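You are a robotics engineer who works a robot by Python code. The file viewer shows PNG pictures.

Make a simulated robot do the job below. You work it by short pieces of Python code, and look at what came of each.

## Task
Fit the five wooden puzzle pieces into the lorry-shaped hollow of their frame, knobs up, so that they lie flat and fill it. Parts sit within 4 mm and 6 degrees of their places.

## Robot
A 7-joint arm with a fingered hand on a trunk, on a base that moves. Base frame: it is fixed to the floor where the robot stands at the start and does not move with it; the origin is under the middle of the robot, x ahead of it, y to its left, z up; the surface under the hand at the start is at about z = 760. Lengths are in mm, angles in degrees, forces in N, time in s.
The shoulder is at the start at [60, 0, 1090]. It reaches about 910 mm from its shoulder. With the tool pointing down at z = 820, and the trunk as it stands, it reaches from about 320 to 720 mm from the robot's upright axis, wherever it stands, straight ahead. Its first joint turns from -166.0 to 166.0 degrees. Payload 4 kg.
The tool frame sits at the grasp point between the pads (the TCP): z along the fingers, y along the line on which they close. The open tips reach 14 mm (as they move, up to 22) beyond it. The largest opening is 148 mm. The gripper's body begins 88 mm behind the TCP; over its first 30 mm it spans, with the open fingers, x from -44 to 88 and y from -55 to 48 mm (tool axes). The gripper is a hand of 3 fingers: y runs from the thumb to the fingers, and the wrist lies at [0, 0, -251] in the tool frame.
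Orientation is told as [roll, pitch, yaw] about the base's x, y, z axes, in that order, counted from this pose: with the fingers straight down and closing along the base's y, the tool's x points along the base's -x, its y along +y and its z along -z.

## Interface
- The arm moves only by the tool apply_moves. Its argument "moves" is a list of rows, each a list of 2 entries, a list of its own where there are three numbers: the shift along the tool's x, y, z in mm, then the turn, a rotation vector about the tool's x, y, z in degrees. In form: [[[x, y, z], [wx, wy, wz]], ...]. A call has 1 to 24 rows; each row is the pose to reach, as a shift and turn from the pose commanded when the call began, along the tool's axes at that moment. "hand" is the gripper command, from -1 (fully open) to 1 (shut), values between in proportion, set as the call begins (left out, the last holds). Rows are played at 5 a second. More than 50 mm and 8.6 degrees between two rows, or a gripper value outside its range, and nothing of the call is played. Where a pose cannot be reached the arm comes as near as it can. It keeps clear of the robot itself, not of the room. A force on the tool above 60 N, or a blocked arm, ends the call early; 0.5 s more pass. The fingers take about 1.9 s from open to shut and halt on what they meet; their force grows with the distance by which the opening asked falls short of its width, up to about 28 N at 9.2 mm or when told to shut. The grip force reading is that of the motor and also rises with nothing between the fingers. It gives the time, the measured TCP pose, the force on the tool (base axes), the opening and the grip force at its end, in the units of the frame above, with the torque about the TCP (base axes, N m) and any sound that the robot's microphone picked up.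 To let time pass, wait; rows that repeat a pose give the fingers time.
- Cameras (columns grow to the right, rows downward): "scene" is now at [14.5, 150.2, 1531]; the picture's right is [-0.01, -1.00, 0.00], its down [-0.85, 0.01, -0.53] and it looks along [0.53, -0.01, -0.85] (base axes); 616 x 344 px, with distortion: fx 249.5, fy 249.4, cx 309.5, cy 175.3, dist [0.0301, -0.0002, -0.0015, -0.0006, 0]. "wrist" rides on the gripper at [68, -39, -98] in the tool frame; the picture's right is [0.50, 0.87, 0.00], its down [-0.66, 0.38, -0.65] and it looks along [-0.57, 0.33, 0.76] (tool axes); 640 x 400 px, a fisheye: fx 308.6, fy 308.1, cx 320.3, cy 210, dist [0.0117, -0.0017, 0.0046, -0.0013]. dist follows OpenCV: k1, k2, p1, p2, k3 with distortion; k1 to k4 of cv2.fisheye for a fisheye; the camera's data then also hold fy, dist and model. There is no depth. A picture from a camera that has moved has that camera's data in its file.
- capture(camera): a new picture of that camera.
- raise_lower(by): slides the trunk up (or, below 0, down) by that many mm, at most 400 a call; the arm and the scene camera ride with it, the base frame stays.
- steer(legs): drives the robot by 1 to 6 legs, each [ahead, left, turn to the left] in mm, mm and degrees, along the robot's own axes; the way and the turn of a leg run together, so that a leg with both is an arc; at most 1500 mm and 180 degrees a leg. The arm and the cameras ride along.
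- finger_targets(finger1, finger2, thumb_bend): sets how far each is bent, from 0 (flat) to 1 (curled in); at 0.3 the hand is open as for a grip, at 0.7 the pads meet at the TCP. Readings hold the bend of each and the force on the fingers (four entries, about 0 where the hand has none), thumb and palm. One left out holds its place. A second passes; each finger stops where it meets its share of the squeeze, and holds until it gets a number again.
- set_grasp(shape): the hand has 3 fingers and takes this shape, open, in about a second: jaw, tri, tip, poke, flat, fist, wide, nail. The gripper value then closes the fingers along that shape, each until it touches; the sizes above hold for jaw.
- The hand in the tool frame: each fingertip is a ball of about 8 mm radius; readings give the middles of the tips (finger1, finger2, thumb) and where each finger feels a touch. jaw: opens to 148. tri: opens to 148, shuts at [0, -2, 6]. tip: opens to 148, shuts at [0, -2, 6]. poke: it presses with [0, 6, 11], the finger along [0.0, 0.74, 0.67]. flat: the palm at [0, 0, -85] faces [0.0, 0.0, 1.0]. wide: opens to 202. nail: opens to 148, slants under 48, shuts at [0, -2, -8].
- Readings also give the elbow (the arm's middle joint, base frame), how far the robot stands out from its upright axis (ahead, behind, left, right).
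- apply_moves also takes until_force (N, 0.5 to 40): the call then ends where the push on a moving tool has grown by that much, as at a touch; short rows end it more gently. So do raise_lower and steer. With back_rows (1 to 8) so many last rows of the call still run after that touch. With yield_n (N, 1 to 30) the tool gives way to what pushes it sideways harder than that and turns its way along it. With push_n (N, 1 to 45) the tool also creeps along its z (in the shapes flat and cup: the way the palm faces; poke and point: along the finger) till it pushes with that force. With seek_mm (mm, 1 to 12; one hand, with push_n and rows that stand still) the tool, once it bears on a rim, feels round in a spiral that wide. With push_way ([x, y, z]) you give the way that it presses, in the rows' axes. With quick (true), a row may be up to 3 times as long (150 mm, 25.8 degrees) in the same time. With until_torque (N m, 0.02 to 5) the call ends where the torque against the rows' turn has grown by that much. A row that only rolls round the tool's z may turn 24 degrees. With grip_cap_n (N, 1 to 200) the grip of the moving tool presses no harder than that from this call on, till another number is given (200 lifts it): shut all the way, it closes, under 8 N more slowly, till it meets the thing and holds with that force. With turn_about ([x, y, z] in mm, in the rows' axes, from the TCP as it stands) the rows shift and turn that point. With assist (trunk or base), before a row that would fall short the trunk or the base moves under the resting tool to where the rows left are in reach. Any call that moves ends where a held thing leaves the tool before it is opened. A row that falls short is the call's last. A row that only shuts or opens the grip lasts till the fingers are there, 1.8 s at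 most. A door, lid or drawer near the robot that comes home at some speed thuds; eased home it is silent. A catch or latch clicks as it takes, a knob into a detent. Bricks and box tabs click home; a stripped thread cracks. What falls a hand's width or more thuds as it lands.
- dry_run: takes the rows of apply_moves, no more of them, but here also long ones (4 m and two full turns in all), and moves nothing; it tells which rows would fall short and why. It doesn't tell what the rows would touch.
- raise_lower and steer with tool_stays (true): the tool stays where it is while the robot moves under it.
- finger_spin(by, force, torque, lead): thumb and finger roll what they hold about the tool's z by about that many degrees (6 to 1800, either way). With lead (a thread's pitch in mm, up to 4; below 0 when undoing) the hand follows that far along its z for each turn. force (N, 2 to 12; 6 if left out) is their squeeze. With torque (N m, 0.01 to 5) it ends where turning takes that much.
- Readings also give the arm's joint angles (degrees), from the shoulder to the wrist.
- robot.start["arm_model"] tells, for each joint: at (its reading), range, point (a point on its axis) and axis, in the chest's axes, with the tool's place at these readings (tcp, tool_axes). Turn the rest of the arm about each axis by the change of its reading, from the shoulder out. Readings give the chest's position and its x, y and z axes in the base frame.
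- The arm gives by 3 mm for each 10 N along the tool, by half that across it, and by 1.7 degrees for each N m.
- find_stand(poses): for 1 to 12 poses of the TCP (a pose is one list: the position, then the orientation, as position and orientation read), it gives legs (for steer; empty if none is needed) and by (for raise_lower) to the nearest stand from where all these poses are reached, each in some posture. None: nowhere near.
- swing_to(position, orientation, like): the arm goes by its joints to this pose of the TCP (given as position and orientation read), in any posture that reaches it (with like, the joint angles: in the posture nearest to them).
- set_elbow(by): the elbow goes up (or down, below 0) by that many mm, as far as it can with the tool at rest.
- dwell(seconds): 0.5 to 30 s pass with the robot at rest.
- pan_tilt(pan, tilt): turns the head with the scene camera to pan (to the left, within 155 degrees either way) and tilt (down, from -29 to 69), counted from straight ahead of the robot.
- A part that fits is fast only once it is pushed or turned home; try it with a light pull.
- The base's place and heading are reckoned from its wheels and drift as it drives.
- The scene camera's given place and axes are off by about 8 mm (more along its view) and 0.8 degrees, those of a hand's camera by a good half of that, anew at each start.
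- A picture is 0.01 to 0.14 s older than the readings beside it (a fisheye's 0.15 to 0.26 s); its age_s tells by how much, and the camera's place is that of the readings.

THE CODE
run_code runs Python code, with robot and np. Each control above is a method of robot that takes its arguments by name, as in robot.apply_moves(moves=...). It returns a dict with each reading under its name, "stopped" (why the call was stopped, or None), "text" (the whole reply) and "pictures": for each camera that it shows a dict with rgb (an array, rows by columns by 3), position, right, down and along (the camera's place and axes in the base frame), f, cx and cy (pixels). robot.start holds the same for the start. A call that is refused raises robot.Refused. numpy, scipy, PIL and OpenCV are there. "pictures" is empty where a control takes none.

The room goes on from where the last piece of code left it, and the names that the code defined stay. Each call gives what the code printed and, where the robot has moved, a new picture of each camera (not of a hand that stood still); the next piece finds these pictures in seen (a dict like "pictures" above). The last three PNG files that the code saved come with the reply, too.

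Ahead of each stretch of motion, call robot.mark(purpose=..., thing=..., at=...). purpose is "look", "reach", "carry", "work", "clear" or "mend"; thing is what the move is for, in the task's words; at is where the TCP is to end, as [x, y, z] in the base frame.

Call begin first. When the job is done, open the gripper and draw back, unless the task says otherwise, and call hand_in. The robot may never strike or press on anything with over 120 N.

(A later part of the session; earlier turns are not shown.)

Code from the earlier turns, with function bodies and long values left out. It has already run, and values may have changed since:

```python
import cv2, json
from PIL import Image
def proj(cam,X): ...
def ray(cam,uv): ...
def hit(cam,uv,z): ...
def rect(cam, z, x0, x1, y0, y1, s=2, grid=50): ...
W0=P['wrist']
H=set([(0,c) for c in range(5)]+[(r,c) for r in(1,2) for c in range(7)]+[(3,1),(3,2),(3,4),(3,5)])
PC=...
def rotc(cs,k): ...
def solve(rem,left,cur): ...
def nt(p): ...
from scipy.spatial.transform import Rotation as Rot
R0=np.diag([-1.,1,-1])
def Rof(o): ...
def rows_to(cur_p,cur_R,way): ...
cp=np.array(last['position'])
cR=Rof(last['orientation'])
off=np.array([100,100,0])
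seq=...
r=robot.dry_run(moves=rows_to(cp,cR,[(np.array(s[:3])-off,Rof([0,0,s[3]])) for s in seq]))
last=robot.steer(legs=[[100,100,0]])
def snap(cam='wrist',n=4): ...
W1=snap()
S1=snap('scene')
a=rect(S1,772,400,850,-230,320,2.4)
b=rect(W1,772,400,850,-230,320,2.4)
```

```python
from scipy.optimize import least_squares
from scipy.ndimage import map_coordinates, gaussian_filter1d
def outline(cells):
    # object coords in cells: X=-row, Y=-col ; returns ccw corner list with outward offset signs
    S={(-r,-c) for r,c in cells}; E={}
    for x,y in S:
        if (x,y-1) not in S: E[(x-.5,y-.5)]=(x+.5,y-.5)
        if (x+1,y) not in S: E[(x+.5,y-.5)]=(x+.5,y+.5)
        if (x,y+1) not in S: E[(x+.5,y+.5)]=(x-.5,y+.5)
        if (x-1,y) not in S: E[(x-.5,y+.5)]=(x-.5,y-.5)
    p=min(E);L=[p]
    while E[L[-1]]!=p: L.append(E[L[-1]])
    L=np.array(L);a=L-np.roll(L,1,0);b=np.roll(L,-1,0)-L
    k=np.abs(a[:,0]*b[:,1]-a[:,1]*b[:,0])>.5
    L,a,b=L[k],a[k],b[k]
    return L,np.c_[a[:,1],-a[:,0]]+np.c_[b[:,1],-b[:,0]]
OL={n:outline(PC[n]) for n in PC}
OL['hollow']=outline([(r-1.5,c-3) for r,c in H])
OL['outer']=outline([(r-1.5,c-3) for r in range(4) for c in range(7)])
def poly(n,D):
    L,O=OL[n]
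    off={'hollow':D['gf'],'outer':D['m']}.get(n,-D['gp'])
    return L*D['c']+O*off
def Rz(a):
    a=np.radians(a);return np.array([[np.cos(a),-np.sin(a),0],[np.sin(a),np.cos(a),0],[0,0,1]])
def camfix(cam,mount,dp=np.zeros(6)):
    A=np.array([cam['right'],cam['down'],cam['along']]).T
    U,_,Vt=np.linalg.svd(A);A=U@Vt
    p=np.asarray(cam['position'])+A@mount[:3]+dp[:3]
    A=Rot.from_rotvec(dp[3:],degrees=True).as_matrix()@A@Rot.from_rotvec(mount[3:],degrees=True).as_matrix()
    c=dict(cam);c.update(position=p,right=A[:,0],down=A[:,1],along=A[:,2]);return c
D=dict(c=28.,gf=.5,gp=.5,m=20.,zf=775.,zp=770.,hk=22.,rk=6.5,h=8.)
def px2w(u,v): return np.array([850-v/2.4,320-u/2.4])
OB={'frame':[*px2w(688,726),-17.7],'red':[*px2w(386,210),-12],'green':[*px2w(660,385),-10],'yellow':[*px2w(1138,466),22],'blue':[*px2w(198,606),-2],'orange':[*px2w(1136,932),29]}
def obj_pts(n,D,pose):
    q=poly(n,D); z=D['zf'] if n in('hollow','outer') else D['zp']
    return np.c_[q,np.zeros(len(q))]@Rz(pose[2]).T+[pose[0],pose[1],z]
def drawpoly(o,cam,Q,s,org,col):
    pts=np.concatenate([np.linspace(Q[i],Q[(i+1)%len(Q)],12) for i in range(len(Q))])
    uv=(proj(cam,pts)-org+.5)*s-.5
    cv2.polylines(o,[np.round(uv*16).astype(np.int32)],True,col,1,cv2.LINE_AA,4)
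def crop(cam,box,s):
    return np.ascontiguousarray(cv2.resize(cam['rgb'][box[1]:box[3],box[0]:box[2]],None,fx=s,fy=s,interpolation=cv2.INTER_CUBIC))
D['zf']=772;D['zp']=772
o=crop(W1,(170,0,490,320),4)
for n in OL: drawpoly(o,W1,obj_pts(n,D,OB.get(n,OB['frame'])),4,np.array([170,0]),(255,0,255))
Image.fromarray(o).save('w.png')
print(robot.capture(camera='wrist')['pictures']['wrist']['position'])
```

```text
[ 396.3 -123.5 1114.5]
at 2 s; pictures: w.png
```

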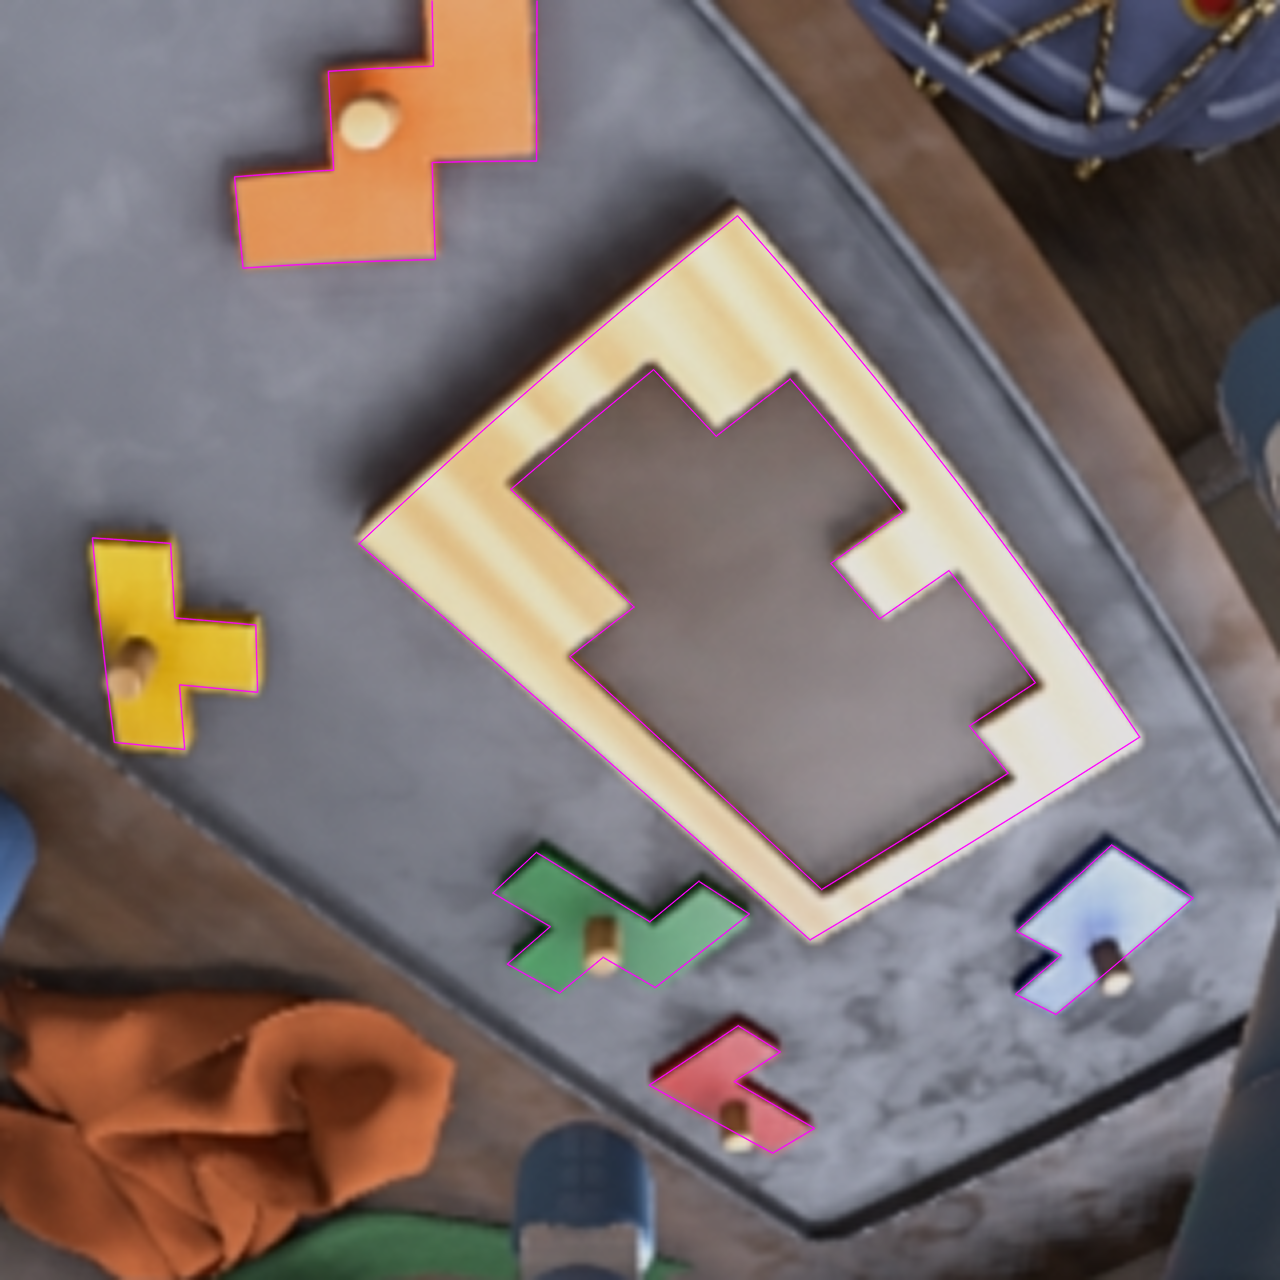

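```python
def img32(cam): return cam['f32'] if 'f32' in cam else cam['rgb'].astype(np.float32)
def sample(im,uv):
    sh=uv.shape[:-1]; u=uv.reshape(-1,2)
    return np.stack([map_coordinates(im[...,k],[u[:,1],u[:,0]],order=1,mode='nearest') for k in range(3)],-1).reshape(*sh,3)
def find_edges(cam,uv,nrm,R,thr=5):
    im=img32(cam); ts=np.arange(-R-2,R+2.01,.25); tg=np.c_[-nrm[:,1],nrm[:,0]]
    pr=np.mean([sample(im,uv[:,None]+nrm[:,None]*ts[None,:,None]+tg[:,None]*a) for a in(-1,0,1)],0)
    g=np.linalg.norm(gaussian_filter1d(pr,2.,axis=1,order=1),axis=2)*4
    out=np.full(len(uv),np.nan);st=np.zeros(len(uv))
    for i in range(len(uv)):
        gi=g[i];k=np.where((gi[1:-1]>gi[:-2])&(gi[1:-1]>=gi[2:])&(np.abs(ts[1:-1])<=R)&(gi[1:-1]>thr))[0]+1
        if len(k)==0: continue
        sc=gi[k]*np.exp(-.5*(ts[k]/(R*.7))**2); j=k[np.argmax(sc)]
        d=.5*(gi[j-1]-gi[j+1])/(gi[j-1]-2*gi[j]+gi[j+1]-1e-9)
        out[i]=ts[j]+d*.25;st[i]=gi[j]
    return out,st
def seg_dist(a,b,c,d):
    # min distance of segments a->b(i) to segment c-d, sampled along c-d
    best=np.full(len(b),1e9); v=b-a; L=(v*v).sum(1)
    for s in np.linspace(0,1,12):
        p=c+(d-c)*s; t=np.clip(((p-a)*v).sum(1)/L,0,1)
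        best=np.minimum(best,np.linalg.norm(a+v*t[:,None]-p,axis=1))
    return best
PAR={};SIG={};PRI={}
def setp(k,v,s): PAR[k]=np.atleast_1d(np.array(v,float));PRI[k]=PAR[k].copy();SIG[k]=np.broadcast_to(np.array(s,float),PAR[k].shape).copy()
for k,v,s in[('c',28,2),('gf',.5,2),('gp',.5,2),('m',20,3),('zf',774,10),('zp',770,10),('hk',22,5),('rk',6.5,2)]: setp(k,v,s)
setp('mount',np.zeros(6),[3,3,3,.35,.35,.35])
for n in OB: setp(n,OB[n],[50,50,20])
IM=[]
def addim(cam,objs,sig=[.6,.6,.6,.08,.08,.08],mask=None):
    i=len(IM);IM.append(dict(cam=cam,objs=objs,mask=mask));setp('im%d'%i,np.zeros(6),sig);return i
def Dof(Q): return {k:Q[k][0] for k in('c','gf','gp','m','zf','zp','hk','rk')}
def camof(i,Q): return camfix(IM[i]['cam'],Q['mount'],Q['im%d'%i])
def frameof(n,key,Q):
    p=Q[key]
    if len(p)==3: return Rz(p[2]),np.array([p[0],p[1],Q['zf'][0] if n in('hollow','outer') else Q['zp'][0]])
    return Rot.from_euler('xy',p[4:6],degrees=True).as_matrix()@Rz(p[2]),np.array([p[0],p[1],p[3]])
def model_pts(n,kind,e,f,Q,key,cpos):
    D=Dof(Q);R,T=frameof(n,key,Q)
    if kind=='top':
        q=poly(n,D);a=q[e];b=q[(e+1)%len(q)];X=np.c_[a+(b-a)*f[:,None],np.zeros(len(f))];tv=np.c_[b-a,np.zeros(len(f))]
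    else:
        cl=R.T@(cpos-T);a0=np.arctan2(cl[1],cl[0]);da=np.arccos(min(1,D['rk']/max(np.hypot(cl[0],cl[1]),1e-6)))
        if kind=='ktop':
            a=a0+f;X=np.c_[D['rk']*np.cos(a),D['rk']*np.sin(a),np.full(len(f),D['hk'])];tv=np.c_[-np.sin(a),np.cos(a),0*a]
        else:
            a=a0+da*e;X=np.c_[D['rk']*np.cos(a),D['rk']*np.sin(a),D['hk']*f];tv=np.tile([0,0,1.],(len(f),1))
    tv=tv/np.linalg.norm(tv,axis=1,keepdims=True)
    return X@R.T+T,tv@R.T
def measure(i,R):
    I=IM[i];cam=camof(i,PAR);obs=[];D=Dof(PAR);cp=cam['position']
    knobs={}
    for n,key in I['objs'].items():
        if n in PC: Rr,T=frameof(n,key,PAR);knobs[n]=(T,T+Rr[:,2]*D['hk'])
    for n,key in I['objs'].items():
        q=poly(n,D);e=[];f=[]
        Rr,T=frameof(n,key,PAR);mmpp=np.linalg.norm(T-cp)/308
        for j in range(len(q)):
            L=np.linalg.norm(q[(j+1)%len(q)]-q[j]);mg=max(3,2.8*mmpp);ff=np.linspace(mg/L,1-mg/L,max(2,int(L/max(3,3*mmpp))))
            e+=[j]*len(ff);f+=list(ff)
        parts=[('top',np.array(e),np.array(f))]
        if n in PC and n not in I.get('noknob',()):
            parts.append(('ktop',np.zeros(9,int),np.linspace(2.0,2*np.pi-2.0,9)))
            parts.append(('kside',np.array([1,1,1,-1,-1,-1]),np.array([.3,.55,.8]*2)))
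        for kind,e,f in parts:
            X,tv=model_pts(n,kind,e,f,PAR,key,cp);uv=proj(cam,X);tg=proj(cam,X+tv*.1)-uv;tg/=np.linalg.norm(tg,axis=1,keepdims=True)
            nr=np.c_[tg[:,1],-tg[:,0]]
            ok=(uv[:,0]>5)&(uv[:,0]<634)&(uv[:,1]>5)&(uv[:,1]<394)&(np.hypot(uv[:,0]-320,uv[:,1]-205)<320)
            for m,(a,b) in knobs.items():
                if kind=='top' or m!=n: ok&=seg_dist(cp,X,a,b)>D['rk']+2.5*mmpp
            if I['mask'] is not None:
                ui=np.clip(np.round(uv).astype(int),0,[639,399]);ok&=I['mask'][ui[:,1],ui[:,0]]==0
            if 'filt' in I: ok&=I['filt'](n,kind,e,X,uv,cp)
            if not ok.any(): continue
            e,f,uv,nr=e[ok],f[ok],uv[ok],nr[ok]
            d,st=find_edges(cam,uv,nr,R);ok=~np.isnan(d)
            if ok.any(): obs.append((i,n,key,kind,e[ok],f[ok],uv[ok]+nr[ok]*d[ok,None],nr[ok]))
    return obs
def resid(obs,Q):
    cams={};out=[]
    for i,n,key,kind,e,f,uv,nr in obs:
        if i not in cams: cams[i]=camof(i,Q)
        X,_=model_pts(n,kind,e,f,Q,key,cams[i]['position']);out.append(((proj(cams[i],X)-uv)*nr).sum(1))
    return out
OBS={}
def fit(ims,keys,Rs=(4,2.5,1.5),remeasure=None,sp=.5,verbose=True):
    for R in Rs:
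        for i in ims:
            if i not in OBS or remeasure is None or i in remeasure: OBS[i]=measure(i,R)
        obs=sum([OBS[i] for i in ims],[])
        sz=np.cumsum([0]+[len(PAR[k]) for k in keys]);x=np.concatenate([PAR[k] for k in keys]);x0=np.concatenate([PRI[k] for k in keys]);sg=np.concatenate([SIG[k] for k in keys])
        def unp(x):
            Q=dict(PAR);Q.update({k:x[sz[j]:sz[j+1]] for j,k in enumerate(keys)});return Q
        offs=np.cumsum([0]+[len(o[4]) for o in obs])
        for it in range(4):
            r=np.concatenate(resid(obs,unp(x)));J=np.zeros((len(r),len(x)))
            for j,k in enumerate(keys):
                if k.startswith('im'): idx=[a for a,o in enumerate(obs) if o[0]==int(k[2:])]
                elif k in('c','gf','gp','m','zf','zp','hk','rk','mount'): idx=list(range(len(obs)))
                else: idx=[a for a,o in enumerate(obs) if o[2]==k]
                if not idx: continue
                rows=np.concatenate([np.arange(offs[a],offs[a+1]) for a in idx]);sub=[obs[a] for a in idx]
                for q in range(sz[j],sz[j+1]):
                    xx=x.copy();xx[q]+=1e-3;J[rows,q]=(np.concatenate(resid(sub,unp(xx)))-r[rows])/1e-3
            w=1/(1+(r/(R*.3))**2)/sp**2
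            A=J.T@(J*w[:,None])+np.diag(1/sg**2);b=J.T@(w*r)+(x-x0)/sg**2
            x=x-np.linalg.solve(A,b)
        PAR.update({k:v.copy() for k,v in unp(x).items()})
    r=np.concatenate(resid(obs,PAR));sd=np.sqrt(np.diag(np.linalg.inv(A)))
    if verbose:
        print('n',len(r),'mad',np.median(np.abs(r)).round(3))
        for j,k in enumerate(keys): print(k,PAR[k].round(2),'+-',sd[sz[j]:sz[j+1]].round(2))
def show(i,box=(0,0,640,400),s=2,name='w.png',extra=[]):
    cam=camof(i,PAR);o=crop(cam,box,s);org=np.array(box[:2]);D=Dof(PAR)
    for n,key in IM[i]['objs'].items():
        R,T=frameof(n,key,PAR);q=poly(n,D);drawpoly(o,cam,np.c_[q,0*q[:,0]]@R.T+T,s,org,(255,0,255))
        if n in PC:
            a=np.linspace(0,2*np.pi,16,endpoint=False);drawpoly(o,cam,np.c_[D['rk']*np.cos(a),D['rk']*np.sin(a),0*a+D['hk']]@R.T+T,s,org,(255,0,255))
    for ob in OBS.get(i,[]):
        for p in ob[6]: cv2.circle(o,tuple(np.round((p-org+.5)*s-.5).astype(int).tolist()),1,(0,255,0),-1)
    for Q in extra: drawpoly(o,cam,Q,s,org,(0,255,255))
    Image.fromarray(o).save(name)
ALL={'hollow':'frame','outer':'frame',**{n:n for n in PC}}
m0=np.zeros((400,640),np.uint8);m0[277:,295:337]=1
addim(W0,dict(ALL),[3,3,.6,.08,.08,.4],m0);addim(W1,dict(ALL),mask=m0)
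PAR['zf'][0]=PAR['zp'][0]=772
DK=['c','gf','gp','m','zf','zp','hk','rk','mount']
fit([1],list(OB),Rs=(4,3),verbose=False)
fit([0],['im0'],Rs=(5,3),verbose=False)
fit([0,1],DK+list(OB)+['im0','im1'],Rs=(3,2,1.5))
show(1,(170,0,490,320),4)
```

```text
n 1302 mad 0.105
c [28.32] +- [0.42]
gf [0.38] +- [0.08]
gp [0.34] +- [0.06]
m [18.46] +- [0.29]
zf [779.65] +- [4.97]
zp [767.29] +- [5.12]
hk [19.95] +- [0.37]
rk [6.53] +- [0.15]
mount [ 0.04 -0.22  0.16  0.04 -0.18 -0.07] +- [2.97 2.91 2.92 0.09 0.23 0.26]
frame [544.18  29.14 -18.08] +- [3.87 3.89 0.34]
red [768.02 161.29 -12.97] +- [6.54 5.67 0.59]
green [694.65  47.6  -11.89] +- [5.47 4.35 0.46]
yellow [ 661.44 -155.01   23.62] +- [4.97 3.47 0.44]
blue [601.24 240.45  -2.26] +- [4.83 6.31 0.52]
orange [ 462.87 -155.92   30.57] +- [3.22 3.11 0.37]
im0 [ 0.98 -1.75 -0.34  0.02  0.01  0.03] +- [1.69 1.69 0.48 0.06 0.06 0.08]
im1 [-0.04  0.07  0.33 -0.03 -0.01 -0.  ] +- [0.59 0.59 0.48 0.06 0.07 0.08]
at 2 s; pictures: w.png
```

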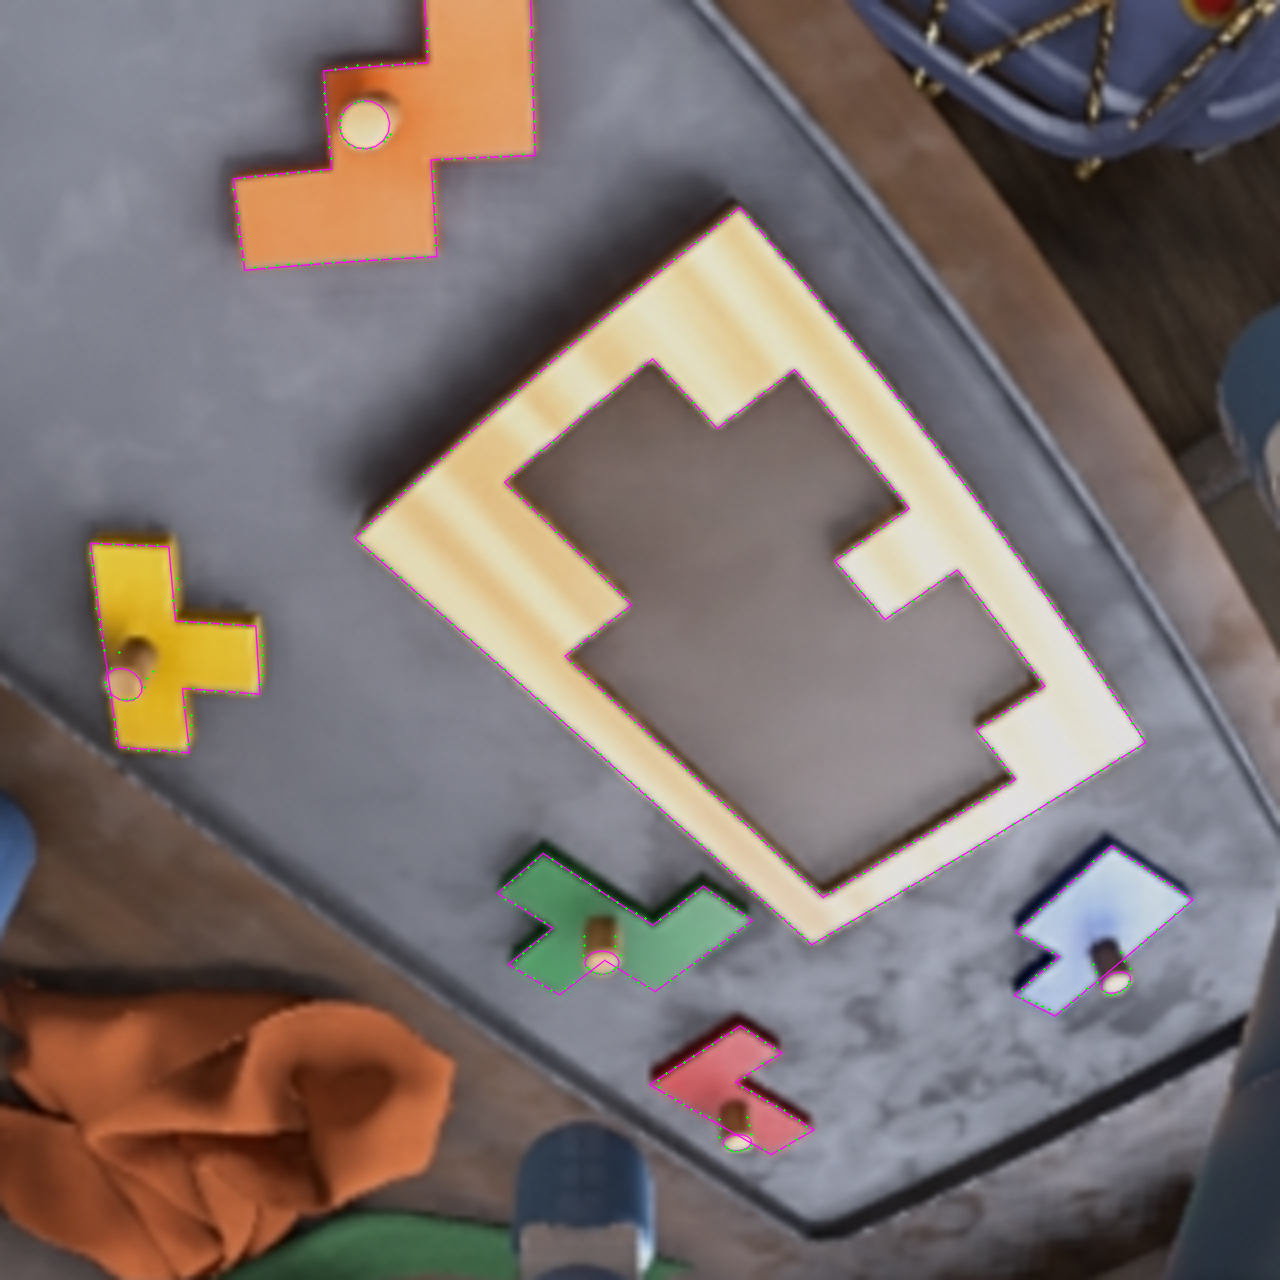

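```python
def tool_from_cam(cam):
    # nominal mount taken from the start picture
    A=np.array([cam['right'],cam['down'],cam['along']]).T
    Rt=A@A_t.T; return np.asarray(cam['position'])-Rt@c_t,Rt
A_t=R0.T@np.array([W0['right'],W0['down'],W0['along']]).T
U,_,Vt=np.linalg.svd(A_t);A_t=U@Vt
c_t=R0.T@(W0['position']-np.array(robot.start['position']))
print(A_t.round(4),c_t, R0.T@(W1['position']-np.array(last['position'])))
def toolcam(cam,mount):
    c=dict(cam);c.update(position=c_t,right=A_t[:,0],down=A_t[:,1],along=A_t[:,2]);return camfix(c,mount)
def sphere_sil(cam,C,r,ang):
    d=C-cam['position'];L=np.linalg.norm(d);d/=L
    e1=np.cross(cam['down'],d);e1/=np.linalg.norm(e1);e2=np.cross(d,e1)
    return proj(cam,C-d*r*r/L+r*np.sqrt(1-r*r/L/L)*(np.cos(ang)[:,None]*e1+np.sin(ang)[:,None]*e2))
tc=toolcam(W1,np.zeros(6));tiles=[]
for C in np.array(last['fingertips']):
    uv=proj(tc,C);print(uv);b=np.round(uv).astype(int)-50;o=crop(W1,(b[0],b[1],b[0]+100,b[1]+100),5)
    q=(sphere_sil(tc,C,8,np.linspace(0,2*np.pi,50))-b+.5)*5-.5
    cv2.polylines(o,[np.round(q).astype(np.int32)],True,(255,0,255),1,cv2.LINE_AA);tiles.append(o)
Image.fromarray(np.hstack(tiles)).save('w.png')
```

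```text
[[ 0.5007 -0.6546 -0.5664]
 [ 0.8656  0.3787  0.3276]
 [ 0.     -0.6543  0.7562]] [ 67.5 -39.4 -98.4] [ 66.9 -41.6 -99.2]
[501.96877078 109.63925688]
[321.21990236 296.21844175]
[141.49453341 105.09910067]
at 2 s; pictures: w.png
```

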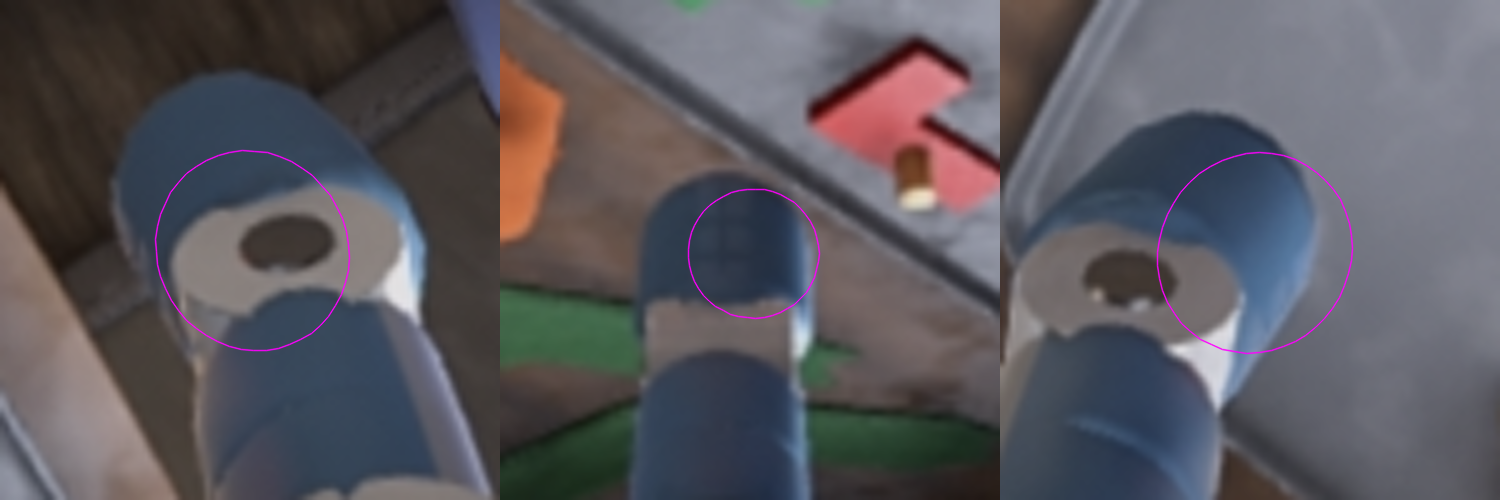

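```python
from scipy.interpolate import PchipInterpolator
CMD=dict(p=tool_from_cam(W1)[0].copy(),R=Rof([0,0,0]),yaw=0.)
print(CMD['p'])
def gv(gap): return float(1-gap/74)
def prof(n,a=.25):
    t=np.linspace(0,1,401);v=np.minimum(1,np.minimum(t,1-t)/a+.15);s=np.r_[0,np.cumsum((v[1:]+v[:-1])/2)];s/=s[-1]
    return np.interp(np.arange(1,n+1)/n,t,s)
def plan(way,vmax=40,wmax=8.4,nmin=2):
    # way: list of (x,y,z,yaw); smooth path from the commanded pose
    Wp=np.array([[*CMD['p'],CMD['yaw']]]+[list(w) for w in way],float)
    d=np.maximum(np.linalg.norm(np.diff(Wp[:,:3],axis=0),axis=1)/vmax,np.abs(np.diff(Wp[:,3]))/wmax)+1e-6
    u=np.r_[0,np.cumsum(d)];f=PchipInterpolator(u/u[-1],Wp)
    ss=np.linspace(0,1,600);q=f(ss);c=np.maximum(np.linalg.norm(np.diff(q[:,:3],axis=0),axis=1)/vmax,np.abs(np.diff(q[:,3]))/wmax)+1e-12
    c=np.r_[0,np.cumsum(c)]
    for n in range(nmin,25):
        s=prof(n,min(.3,2.5/n))
        if np.diff(np.r_[0,s]).max()*c[-1]<=1: break
    else: raise Exception('too long')
    return f(np.interp(s*c[-1],c,ss))
def brief(r):
    print({k:r.get(k) for k in('t','stopped','position','orientation','force','torque','finger_gap','grasp_force','finger forces','fingertips','joint angles')})
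LOG=[]
def go(way,vmax=40,wmax=8.4,hold=0,nmin=2,**kw):
    global last
    q=plan(way,vmax,wmax,nmin);q=np.vstack([q]+[q[-1:]]*hold)
    rows=rows_to(CMD['p'],CMD['R'],[(w[:3],Rof([0,0,w[3]])) for w in q])
    last=robot.apply_moves(moves=rows,**kw)
    if last['stopped']:
        print(last['text']);CMD.update(p=np.array(last['position'],float),yaw=float(q[-1,3]),R=Rof([0,0,q[-1,3]]))
    else: CMD.update(p=q[-1,:3].copy(),yaw=float(q[-1,3]),R=Rof([0,0,q[-1,3]]))
    LOG.append((dict(CMD),{k:v for k,v in last.items() if k!='pictures'}))
    print('rows',len(rows),'cmd',CMD['p'].round(2),round(CMD['yaw'],2));brief(last)
    return last
robot.mark(purpose="reach",thing="orange puzzle piece",at=[463,-156,792])
go([(463,-156,845,-85)],hand=gv(34),hold=1)
W2=snap();print(tool_from_cam(W2)[0])
```

```text
[ 463.67603837  -83.94675325 1016.07025565]
rows 13 cmd [ 463. -156.  845.] -85.0
{'t': 4.6, 'stopped': None, 'position': [461.4, -154.9, 845.5], 'orientation': [0.0, 0.1, -85.1], 'force': [0.3, -0.2, 0.2], 'torque': [-0.02, 0.0, 0.03], 'finger_gap': 33.3, 'grasp_force': 0.0, 'finger forces': [0.0, 0.1, 0.1, 0.1, 0.1, 0.0], 'fingertips': [[19.6, 12.0, 6.0], [-19.7, 11.1, 5.6], [-0.6, -24.9, 6.1]], 'joint angles': [26.0, 32.3, -17.3, 119.5, 18.0, 30.9, -61.3]}
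[ 463.16884389 -155.22993909  843.62641937]
at 5 s; pictures: scene, wrist
```

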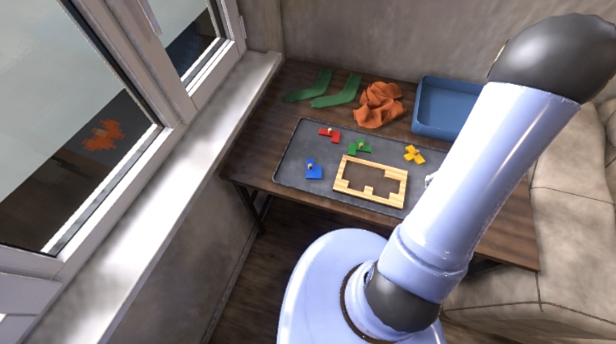

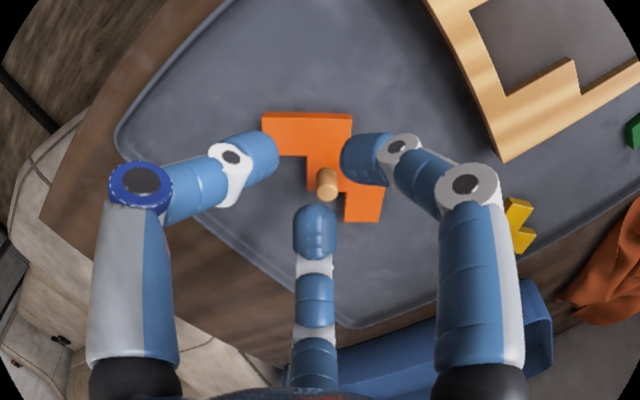

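```python
print(tool_from_cam(last['pictures']['wrist'])[0])
def capsmask(caps):
    m=np.zeros((400,640),np.uint8)
    for pts,w in caps:
        for a,b in zip(pts[:-1],pts[1:]): cv2.line(m,a,b,1,w)
    return m
BASECAPS=[([(140,190),(135,400)],104),([(467,190),(482,400)],100),([(314,260),(314,400)],56)]
M33=capsmask(BASECAPS+[([(150,195),(232,163),(256,155)],62),([(460,188),(400,158),(365,158)],60),([(315,226),(314,300)],52)])
def mkcam(cam,p=None,R=None):
    # camera pose from a given tool pose (nominal mount)
    c=dict(cam);A=R@A_t;c.update(position=p+R@c_t,right=A[:,0],down=A[:,1],along=A[:,2]);return c
i=addim(W2,{k:ALL[k] for k in('hollow','outer','orange','yellow')},[1,1,1,.1,.1,.1],M33)
for j in(0,1): SIG['im%d'%j][:3]=np.maximum(SIG['im%d'%j][:3],1)
show(2,(200,0,640,280),3,'w0.png')
o=W2['rgb'].copy();o[M33>0]=(o[M33>0]*.6+np.array([100,0,0])).astype(np.uint8);Image.fromarray(o).resize((1280,800)).save('m.png')
```

```text
Traceback (most recent call last):
  File "code12", line 1, in <module>
    print(tool_from_cam(last['pictures']['wrist'])[0])
                        ~~~~~~~~~~~~~~~~^^^^^^^^^
KeyError: 'wrist'
at 5 s; pictures: none, as the robot has not moved
```

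```python
def capsmask(caps):
    m=np.zeros((400,640),np.uint8)
    for pts,w in caps:
        for a,b in zip(pts[:-1],pts[1:]): cv2.line(m,a,b,1,w)
    return m
BASECAPS=[([(140,190),(135,400)],104),([(467,190),(482,400)],100),([(314,260),(314,400)],56)]
M33=capsmask(BASECAPS+[([(150,195),(232,163),(256,155)],62),([(460,188),(400,158),(365,158)],60),([(315,226),(314,300)],52)])
def mkcam(cam,p=None,R=None):
    c=dict(cam);A=R@A_t;c.update(position=p+R@c_t,right=A[:,0],down=A[:,1],along=A[:,2]);return c
print(tool_from_cam(seen['wrist'])[0])
i=addim(W2,{k:ALL[k] for k in('hollow','outer','orange','yellow')},[1,1,1,.1,.1,.1],M33)
for j in(0,1): SIG['im%d'%j][:3]=np.maximum(SIG['im%d'%j][:3],1)
show(2,(200,0,640,280),3,'w0.png')
o=W2['rgb'].copy();o[M33>0]=(o[M33>0]*.6+np.array([100,0,0])).astype(np.uint8);Image.fromarray(o).resize((1280,800)).save('m.png')
```

```text
[ 463.16884389 -155.22993909  843.62641937]
at 5 s; pictures: w0.png, m.png
```

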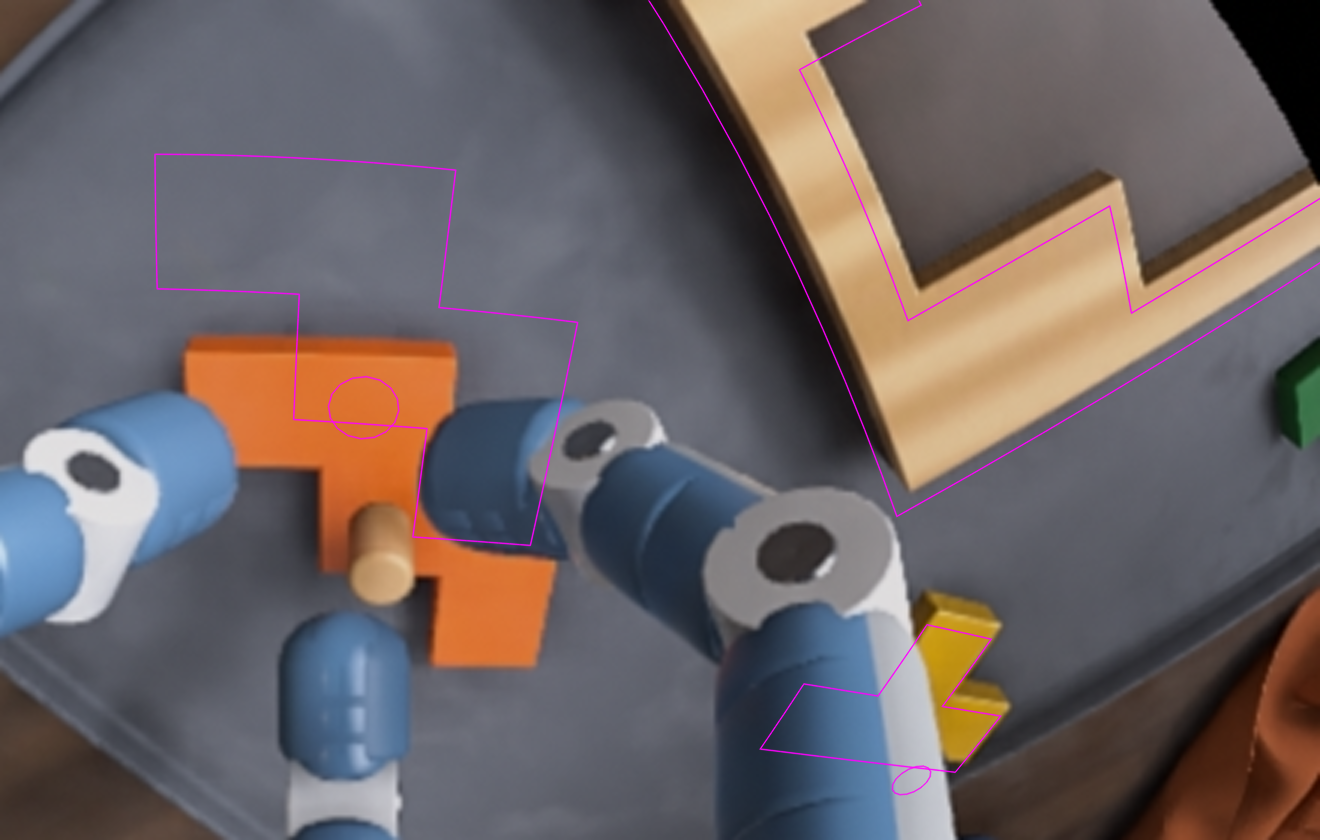

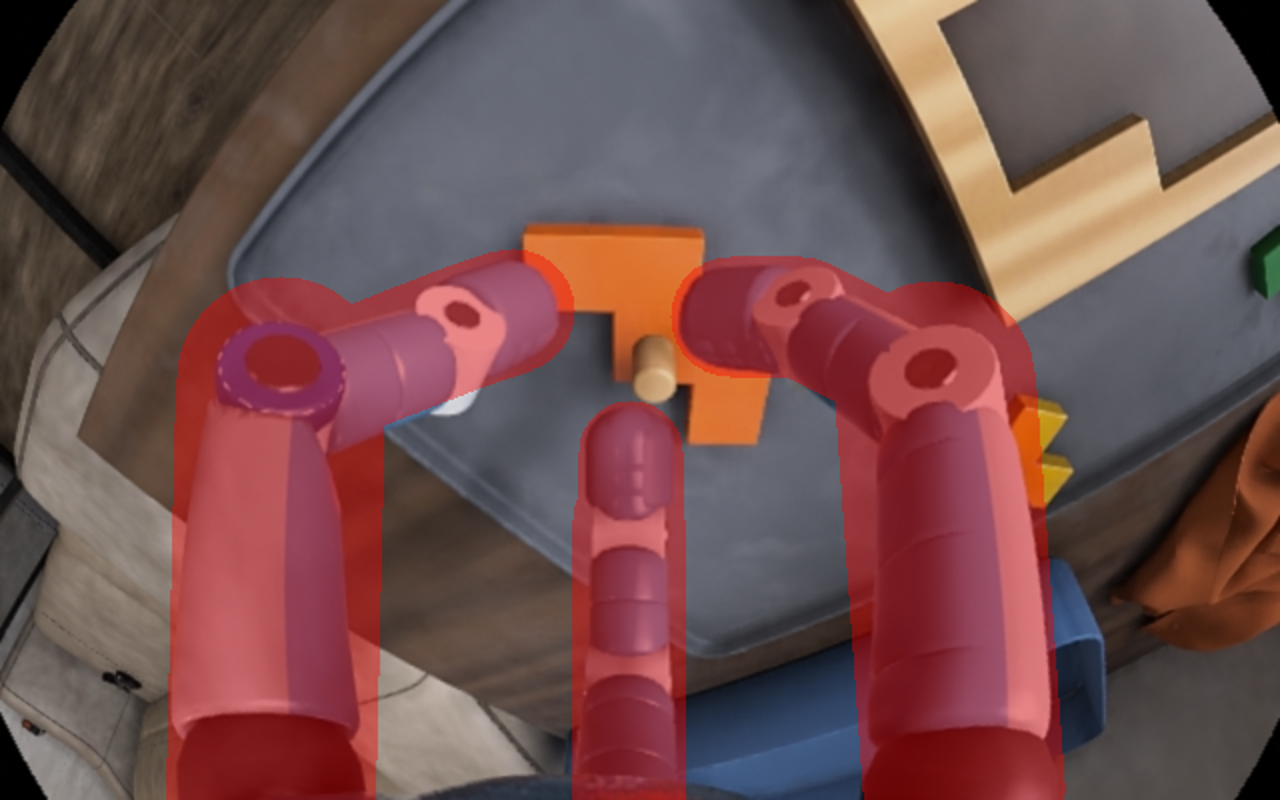

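```python
cam=camof(2,PAR)
def c3(u,v): return [200+u/3,v/3]
pk=hit(cam,[c3(382,577)],787)[0];pa=hit(cam,[c3(186,352),c3(456,357)],767);print(pk,pa,np.linalg.norm(pa[1]-pa[0]),np.degrees(np.arctan2(*(pa[1]-pa[0])[[1,0]])))
setp('orange2',[pk[0],pk[1],np.degrees(np.arctan2(*(pa[1]-pa[0])[[1,0]]))],[50,50,20])
IM[2]['objs']={'hollow':'frame','outer':'frame','yellow':'yellow'}
# coarse start for this view from hand-picked frame corners
D_=Dof(PAR);Xo=obj_pts('outer',D_,PAR['frame']);Xh=obj_pts('hollow',D_,PAR['frame']);X=np.vstack([Xo,Xh]);uvp=proj(cam,X)
picks=[((897,515),(911,491)),((908,320),(919,290)),((800,70),(807,34)),((1110,207),(1120,180)),((1131,312),(1144,287))]
ids=[np.argmin(np.linalg.norm(uvp-c3(*a),axis=1)) for a,b in picks];tg=np.array([c3(*b) for a,b in picks])
def ff(x): return np.r_[(proj(camfix(W2,PAR['mount'],x),X[ids])-tg).ravel(),x/np.array([5,5,5,.3,.3,.3])]
r=least_squares(ff,np.zeros(6));print(r.x.round(2),r.fun.round(1));PAR['im2']=r.x
cam=camof(2,PAR);pk=hit(cam,[c3(382,577)],787)[0];pa=hit(cam,[c3(186,352),c3(456,357)],767);print(pk,pa,np.linalg.norm(pa[1]-pa[0]))
PAR['orange2'][:2]=pk[:2]
IM[2]['objs']['orange']='orange2'
fit([2],['orange2'],Rs=(6,4),verbose=True)
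fit([0,1,2],DK+list(OB)+['orange2','im0','im1','im2'],Rs=(3,2,1.5),remeasure=[2])
show(2,(200,0,640,280),3,'w0.png')
```

```text
[ 489.27912802 -186.4228354   787.        ] [[ 431.5050708  -174.11193959  767.        ]
 [ 477.66502808 -143.79121239  767.        ]] 55.22760318706413 33.29939534386119
[ 2.94 -5.63 -0.08 -0.08  0.06 -0.09] [-0.8  0.4  0.2  0.3  0.6  0.2  0.1 -0.9 -0.4 -0.1  0.6 -1.1 -0.  -0.3
  0.2 -0.3]
[ 491.91197957 -192.38298836  787.        ] [[ 434.14322936 -180.03497733  767.        ]
 [ 480.32606942 -149.75132136  767.        ]] 55.22639346142711
n 242 mad 0.393
orange2 [ 491.79 -192.55   32.82] +- [0.06 0.06 0.12]
n 1545 mad 0.109
c [28.36] +- [0.2]
gf [0.43] +- [0.07]
gp [0.44] +- [0.05]
m [18.38] +- [0.15]
zf [779.04] +- [3.23]
zp [767.2] +- [3.27]
hk [19.84] +- [0.24]
rk [6.62] +- [0.11]
mount [ 3.2   2.56  2.48  0.12 -0.19 -0.13] +- [1.05 1.96 2.22 0.07 0.22 0.26]
frame [545.28  34.15 -18.01] +- [1.67 1.71 0.34]
red [768.42 166.05 -12.87] +- [3.22 3.14 0.59]
green [695.33  52.39 -11.8 ] +- [2.45 2.33 0.46]
yellow [ 662.63 -150.25   23.7 ] +- [2.   1.76 0.41]
blue [601.73 244.96  -2.23] +- [2.76 3.03 0.52]
orange [ 463.94 -151.27   30.62] +- [1.09 1.07 0.37]
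orange2 [ 493.22 -187.76   32.96] +- [1.22 1.19 0.37]
im0 [ 0.55 -1.58 -0.47  0.07 -0.03  0.05] +- [1.29 1.29 0.74 0.06 0.06 0.07]
im1 [-0.27  0.52  0.43 -0.   -0.01  0.01] +- [0.93 0.93 0.73 0.06 0.06 0.07]
im2 [ 0.19 -0.35  0.02  0.05  0.14 -0.02] +- [0.97 0.97 0.93 0.08 0.08 0.07]
at 5 s; pictures: w0.png
```

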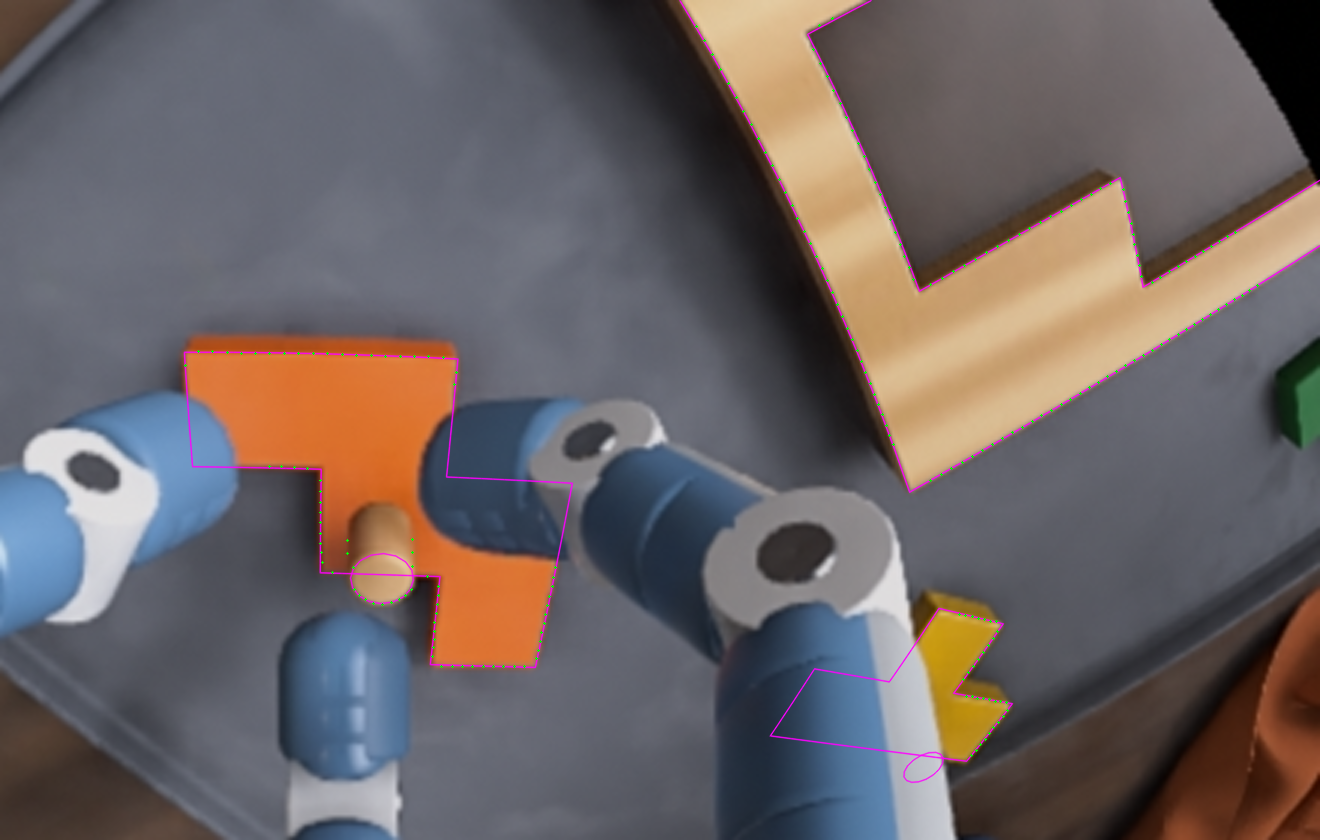

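```python
def tipsview(cam,tips,mount,r=8,box=(220,100,410,280),s=6,name='w.png'):
    tc=toolcam(cam,mount);o=crop(cam,box,s)
    for C in np.array(tips):
        for rr,col in((8,(255,0,255)),(10,(255,255,0))):
            q=(sphere_sil(tc,C,rr,np.linspace(0,2*np.pi,50))-np.array(box[:2])+.5)*s-.5
            cv2.polylines(o,[np.round(q).astype(np.int32)],True,col,1,cv2.LINE_AA)
    Image.fromarray(o).save(name)
print(A_t@PAR['mount'][:3])
tipsview(W2,last['fingertips'],PAR['mount'])
tc=toolcam(W1,PAR['mount']);tiles=[]
for C in np.array(robot.start['fingertips']):
    uv=proj(tc,C);b=np.round(uv).astype(int)-50;o=crop(W1,(b[0],b[1],b[0]+100,b[1]+100),5)
    for rr,col in((8,(255,0,255)),(10,(255,255,0))):
        q=(sphere_sil(tc,C,rr,np.linspace(0,2*np.pi,50))-b+.5)*5-.5
        cv2.polylines(o,[np.round(q).astype(np.int32)],True,col,1,cv2.LINE_AA)
    tiles.append(o)
Image.fromarray(np.hstack(tiles)).save('w1.png')
```

```text
[-1.48081361  4.55236016  0.20138748]
at 5 s; pictures: w.png, w1.png
```

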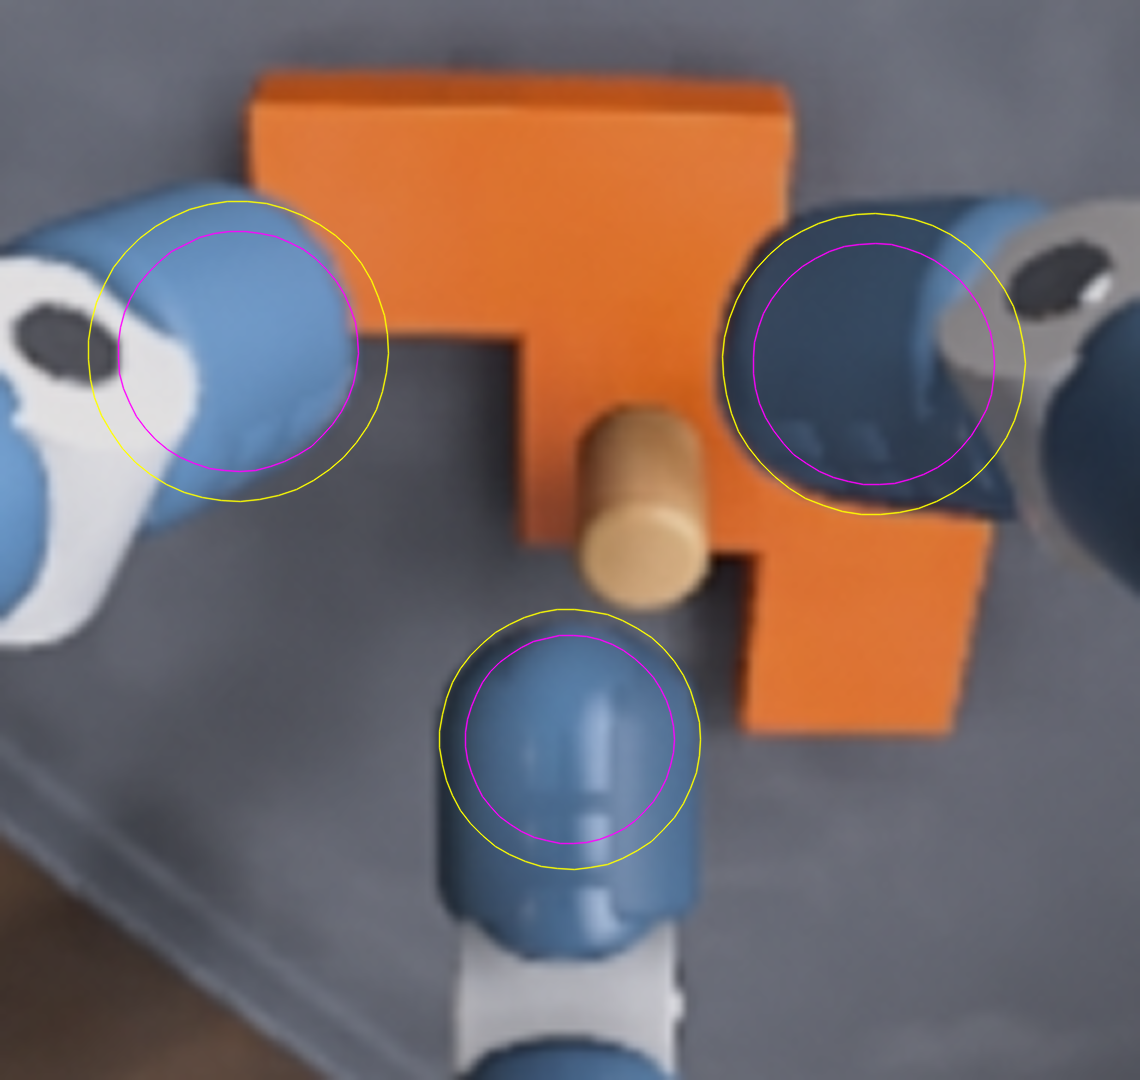

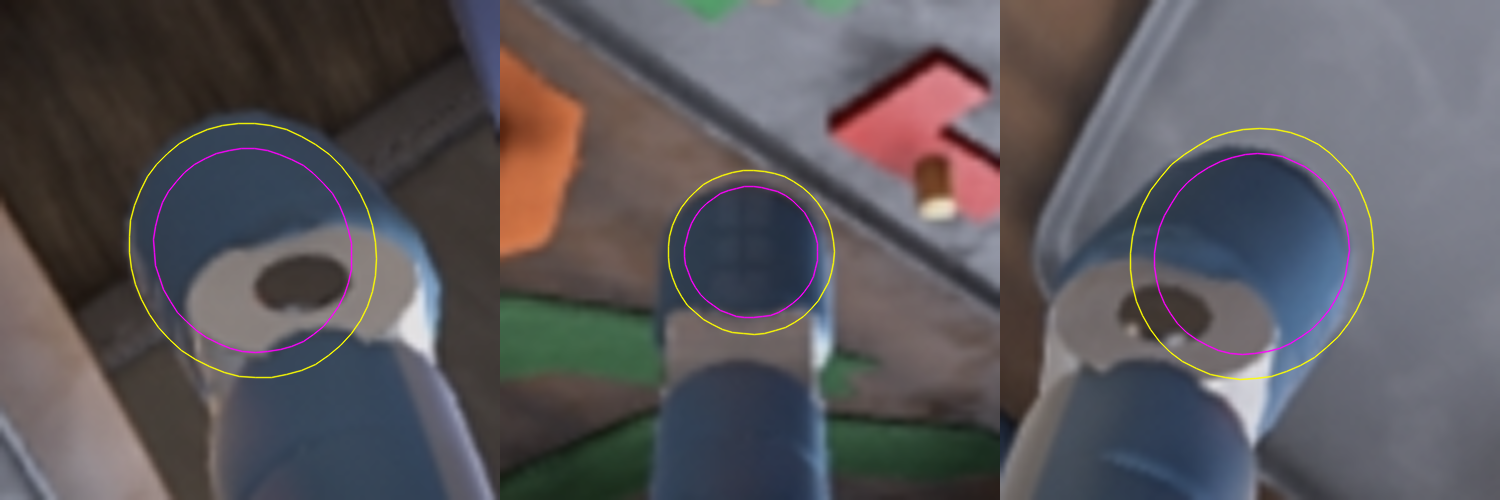

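```python
x,y=PAR['orange2'][:2]
robot.mark(purpose="reach",thing="orange puzzle piece",at=[x,y,787])
go([(x-3,y+3,815,-108),(x,y,800,-112),(x,y,787.5,-112)],vmax=14,wmax=7,hold=1)
W3=snap();print(tool_from_cam(W3)[0])
def addcmd(cam,objs,mask,sig=[.8,.8,.8,.1,.1,.1]):
    # pose prior: mean of commanded pose, reading and picture pose
    p,R=tool_from_cam(cam);p=(p+np.array(last['position'])+CMD['p'])/3
    i=addim(mkcam(cam,p,R),objs,sig,mask);IM[i]['tp']=p;IM[i]['cmd']=dict(CMD);return i
i=addcmd(W3,{'orange':'orange2','hollow':'frame','outer':'frame'},M33)
show(i,(100,0,640,300),2,'w0.png')
```

```text
rows 9 cmd [ 493.22 -187.76  787.5 ] -112.0
{'t': 6.5, 'stopped': None, 'position': [493.2, -187.0, 789.5], 'orientation': [-0.2, 0.0, -111.8], 'force': [0.4, -0.1, 3.0], 'torque': [-0.04, 0.0, 0.0], 'finger_gap': 34.8, 'grasp_force': 0.0, 'finger forces': [0.0, 2.7, 0.0, 0.0, 0.1, 0.1], 'fingertips': [[21.8, 12.2, 6.0], [-21.5, 11.8, 5.2], [-0.6, -24.9, 6.1]], 'joint angles': [25.6, 45.3, -19.5, 109.0, 27.9, 30.5, -42.3]}
[ 492.4853476  -188.32767345  788.24241139]
at 7 s; pictures: scene, wrist, w0.png
```

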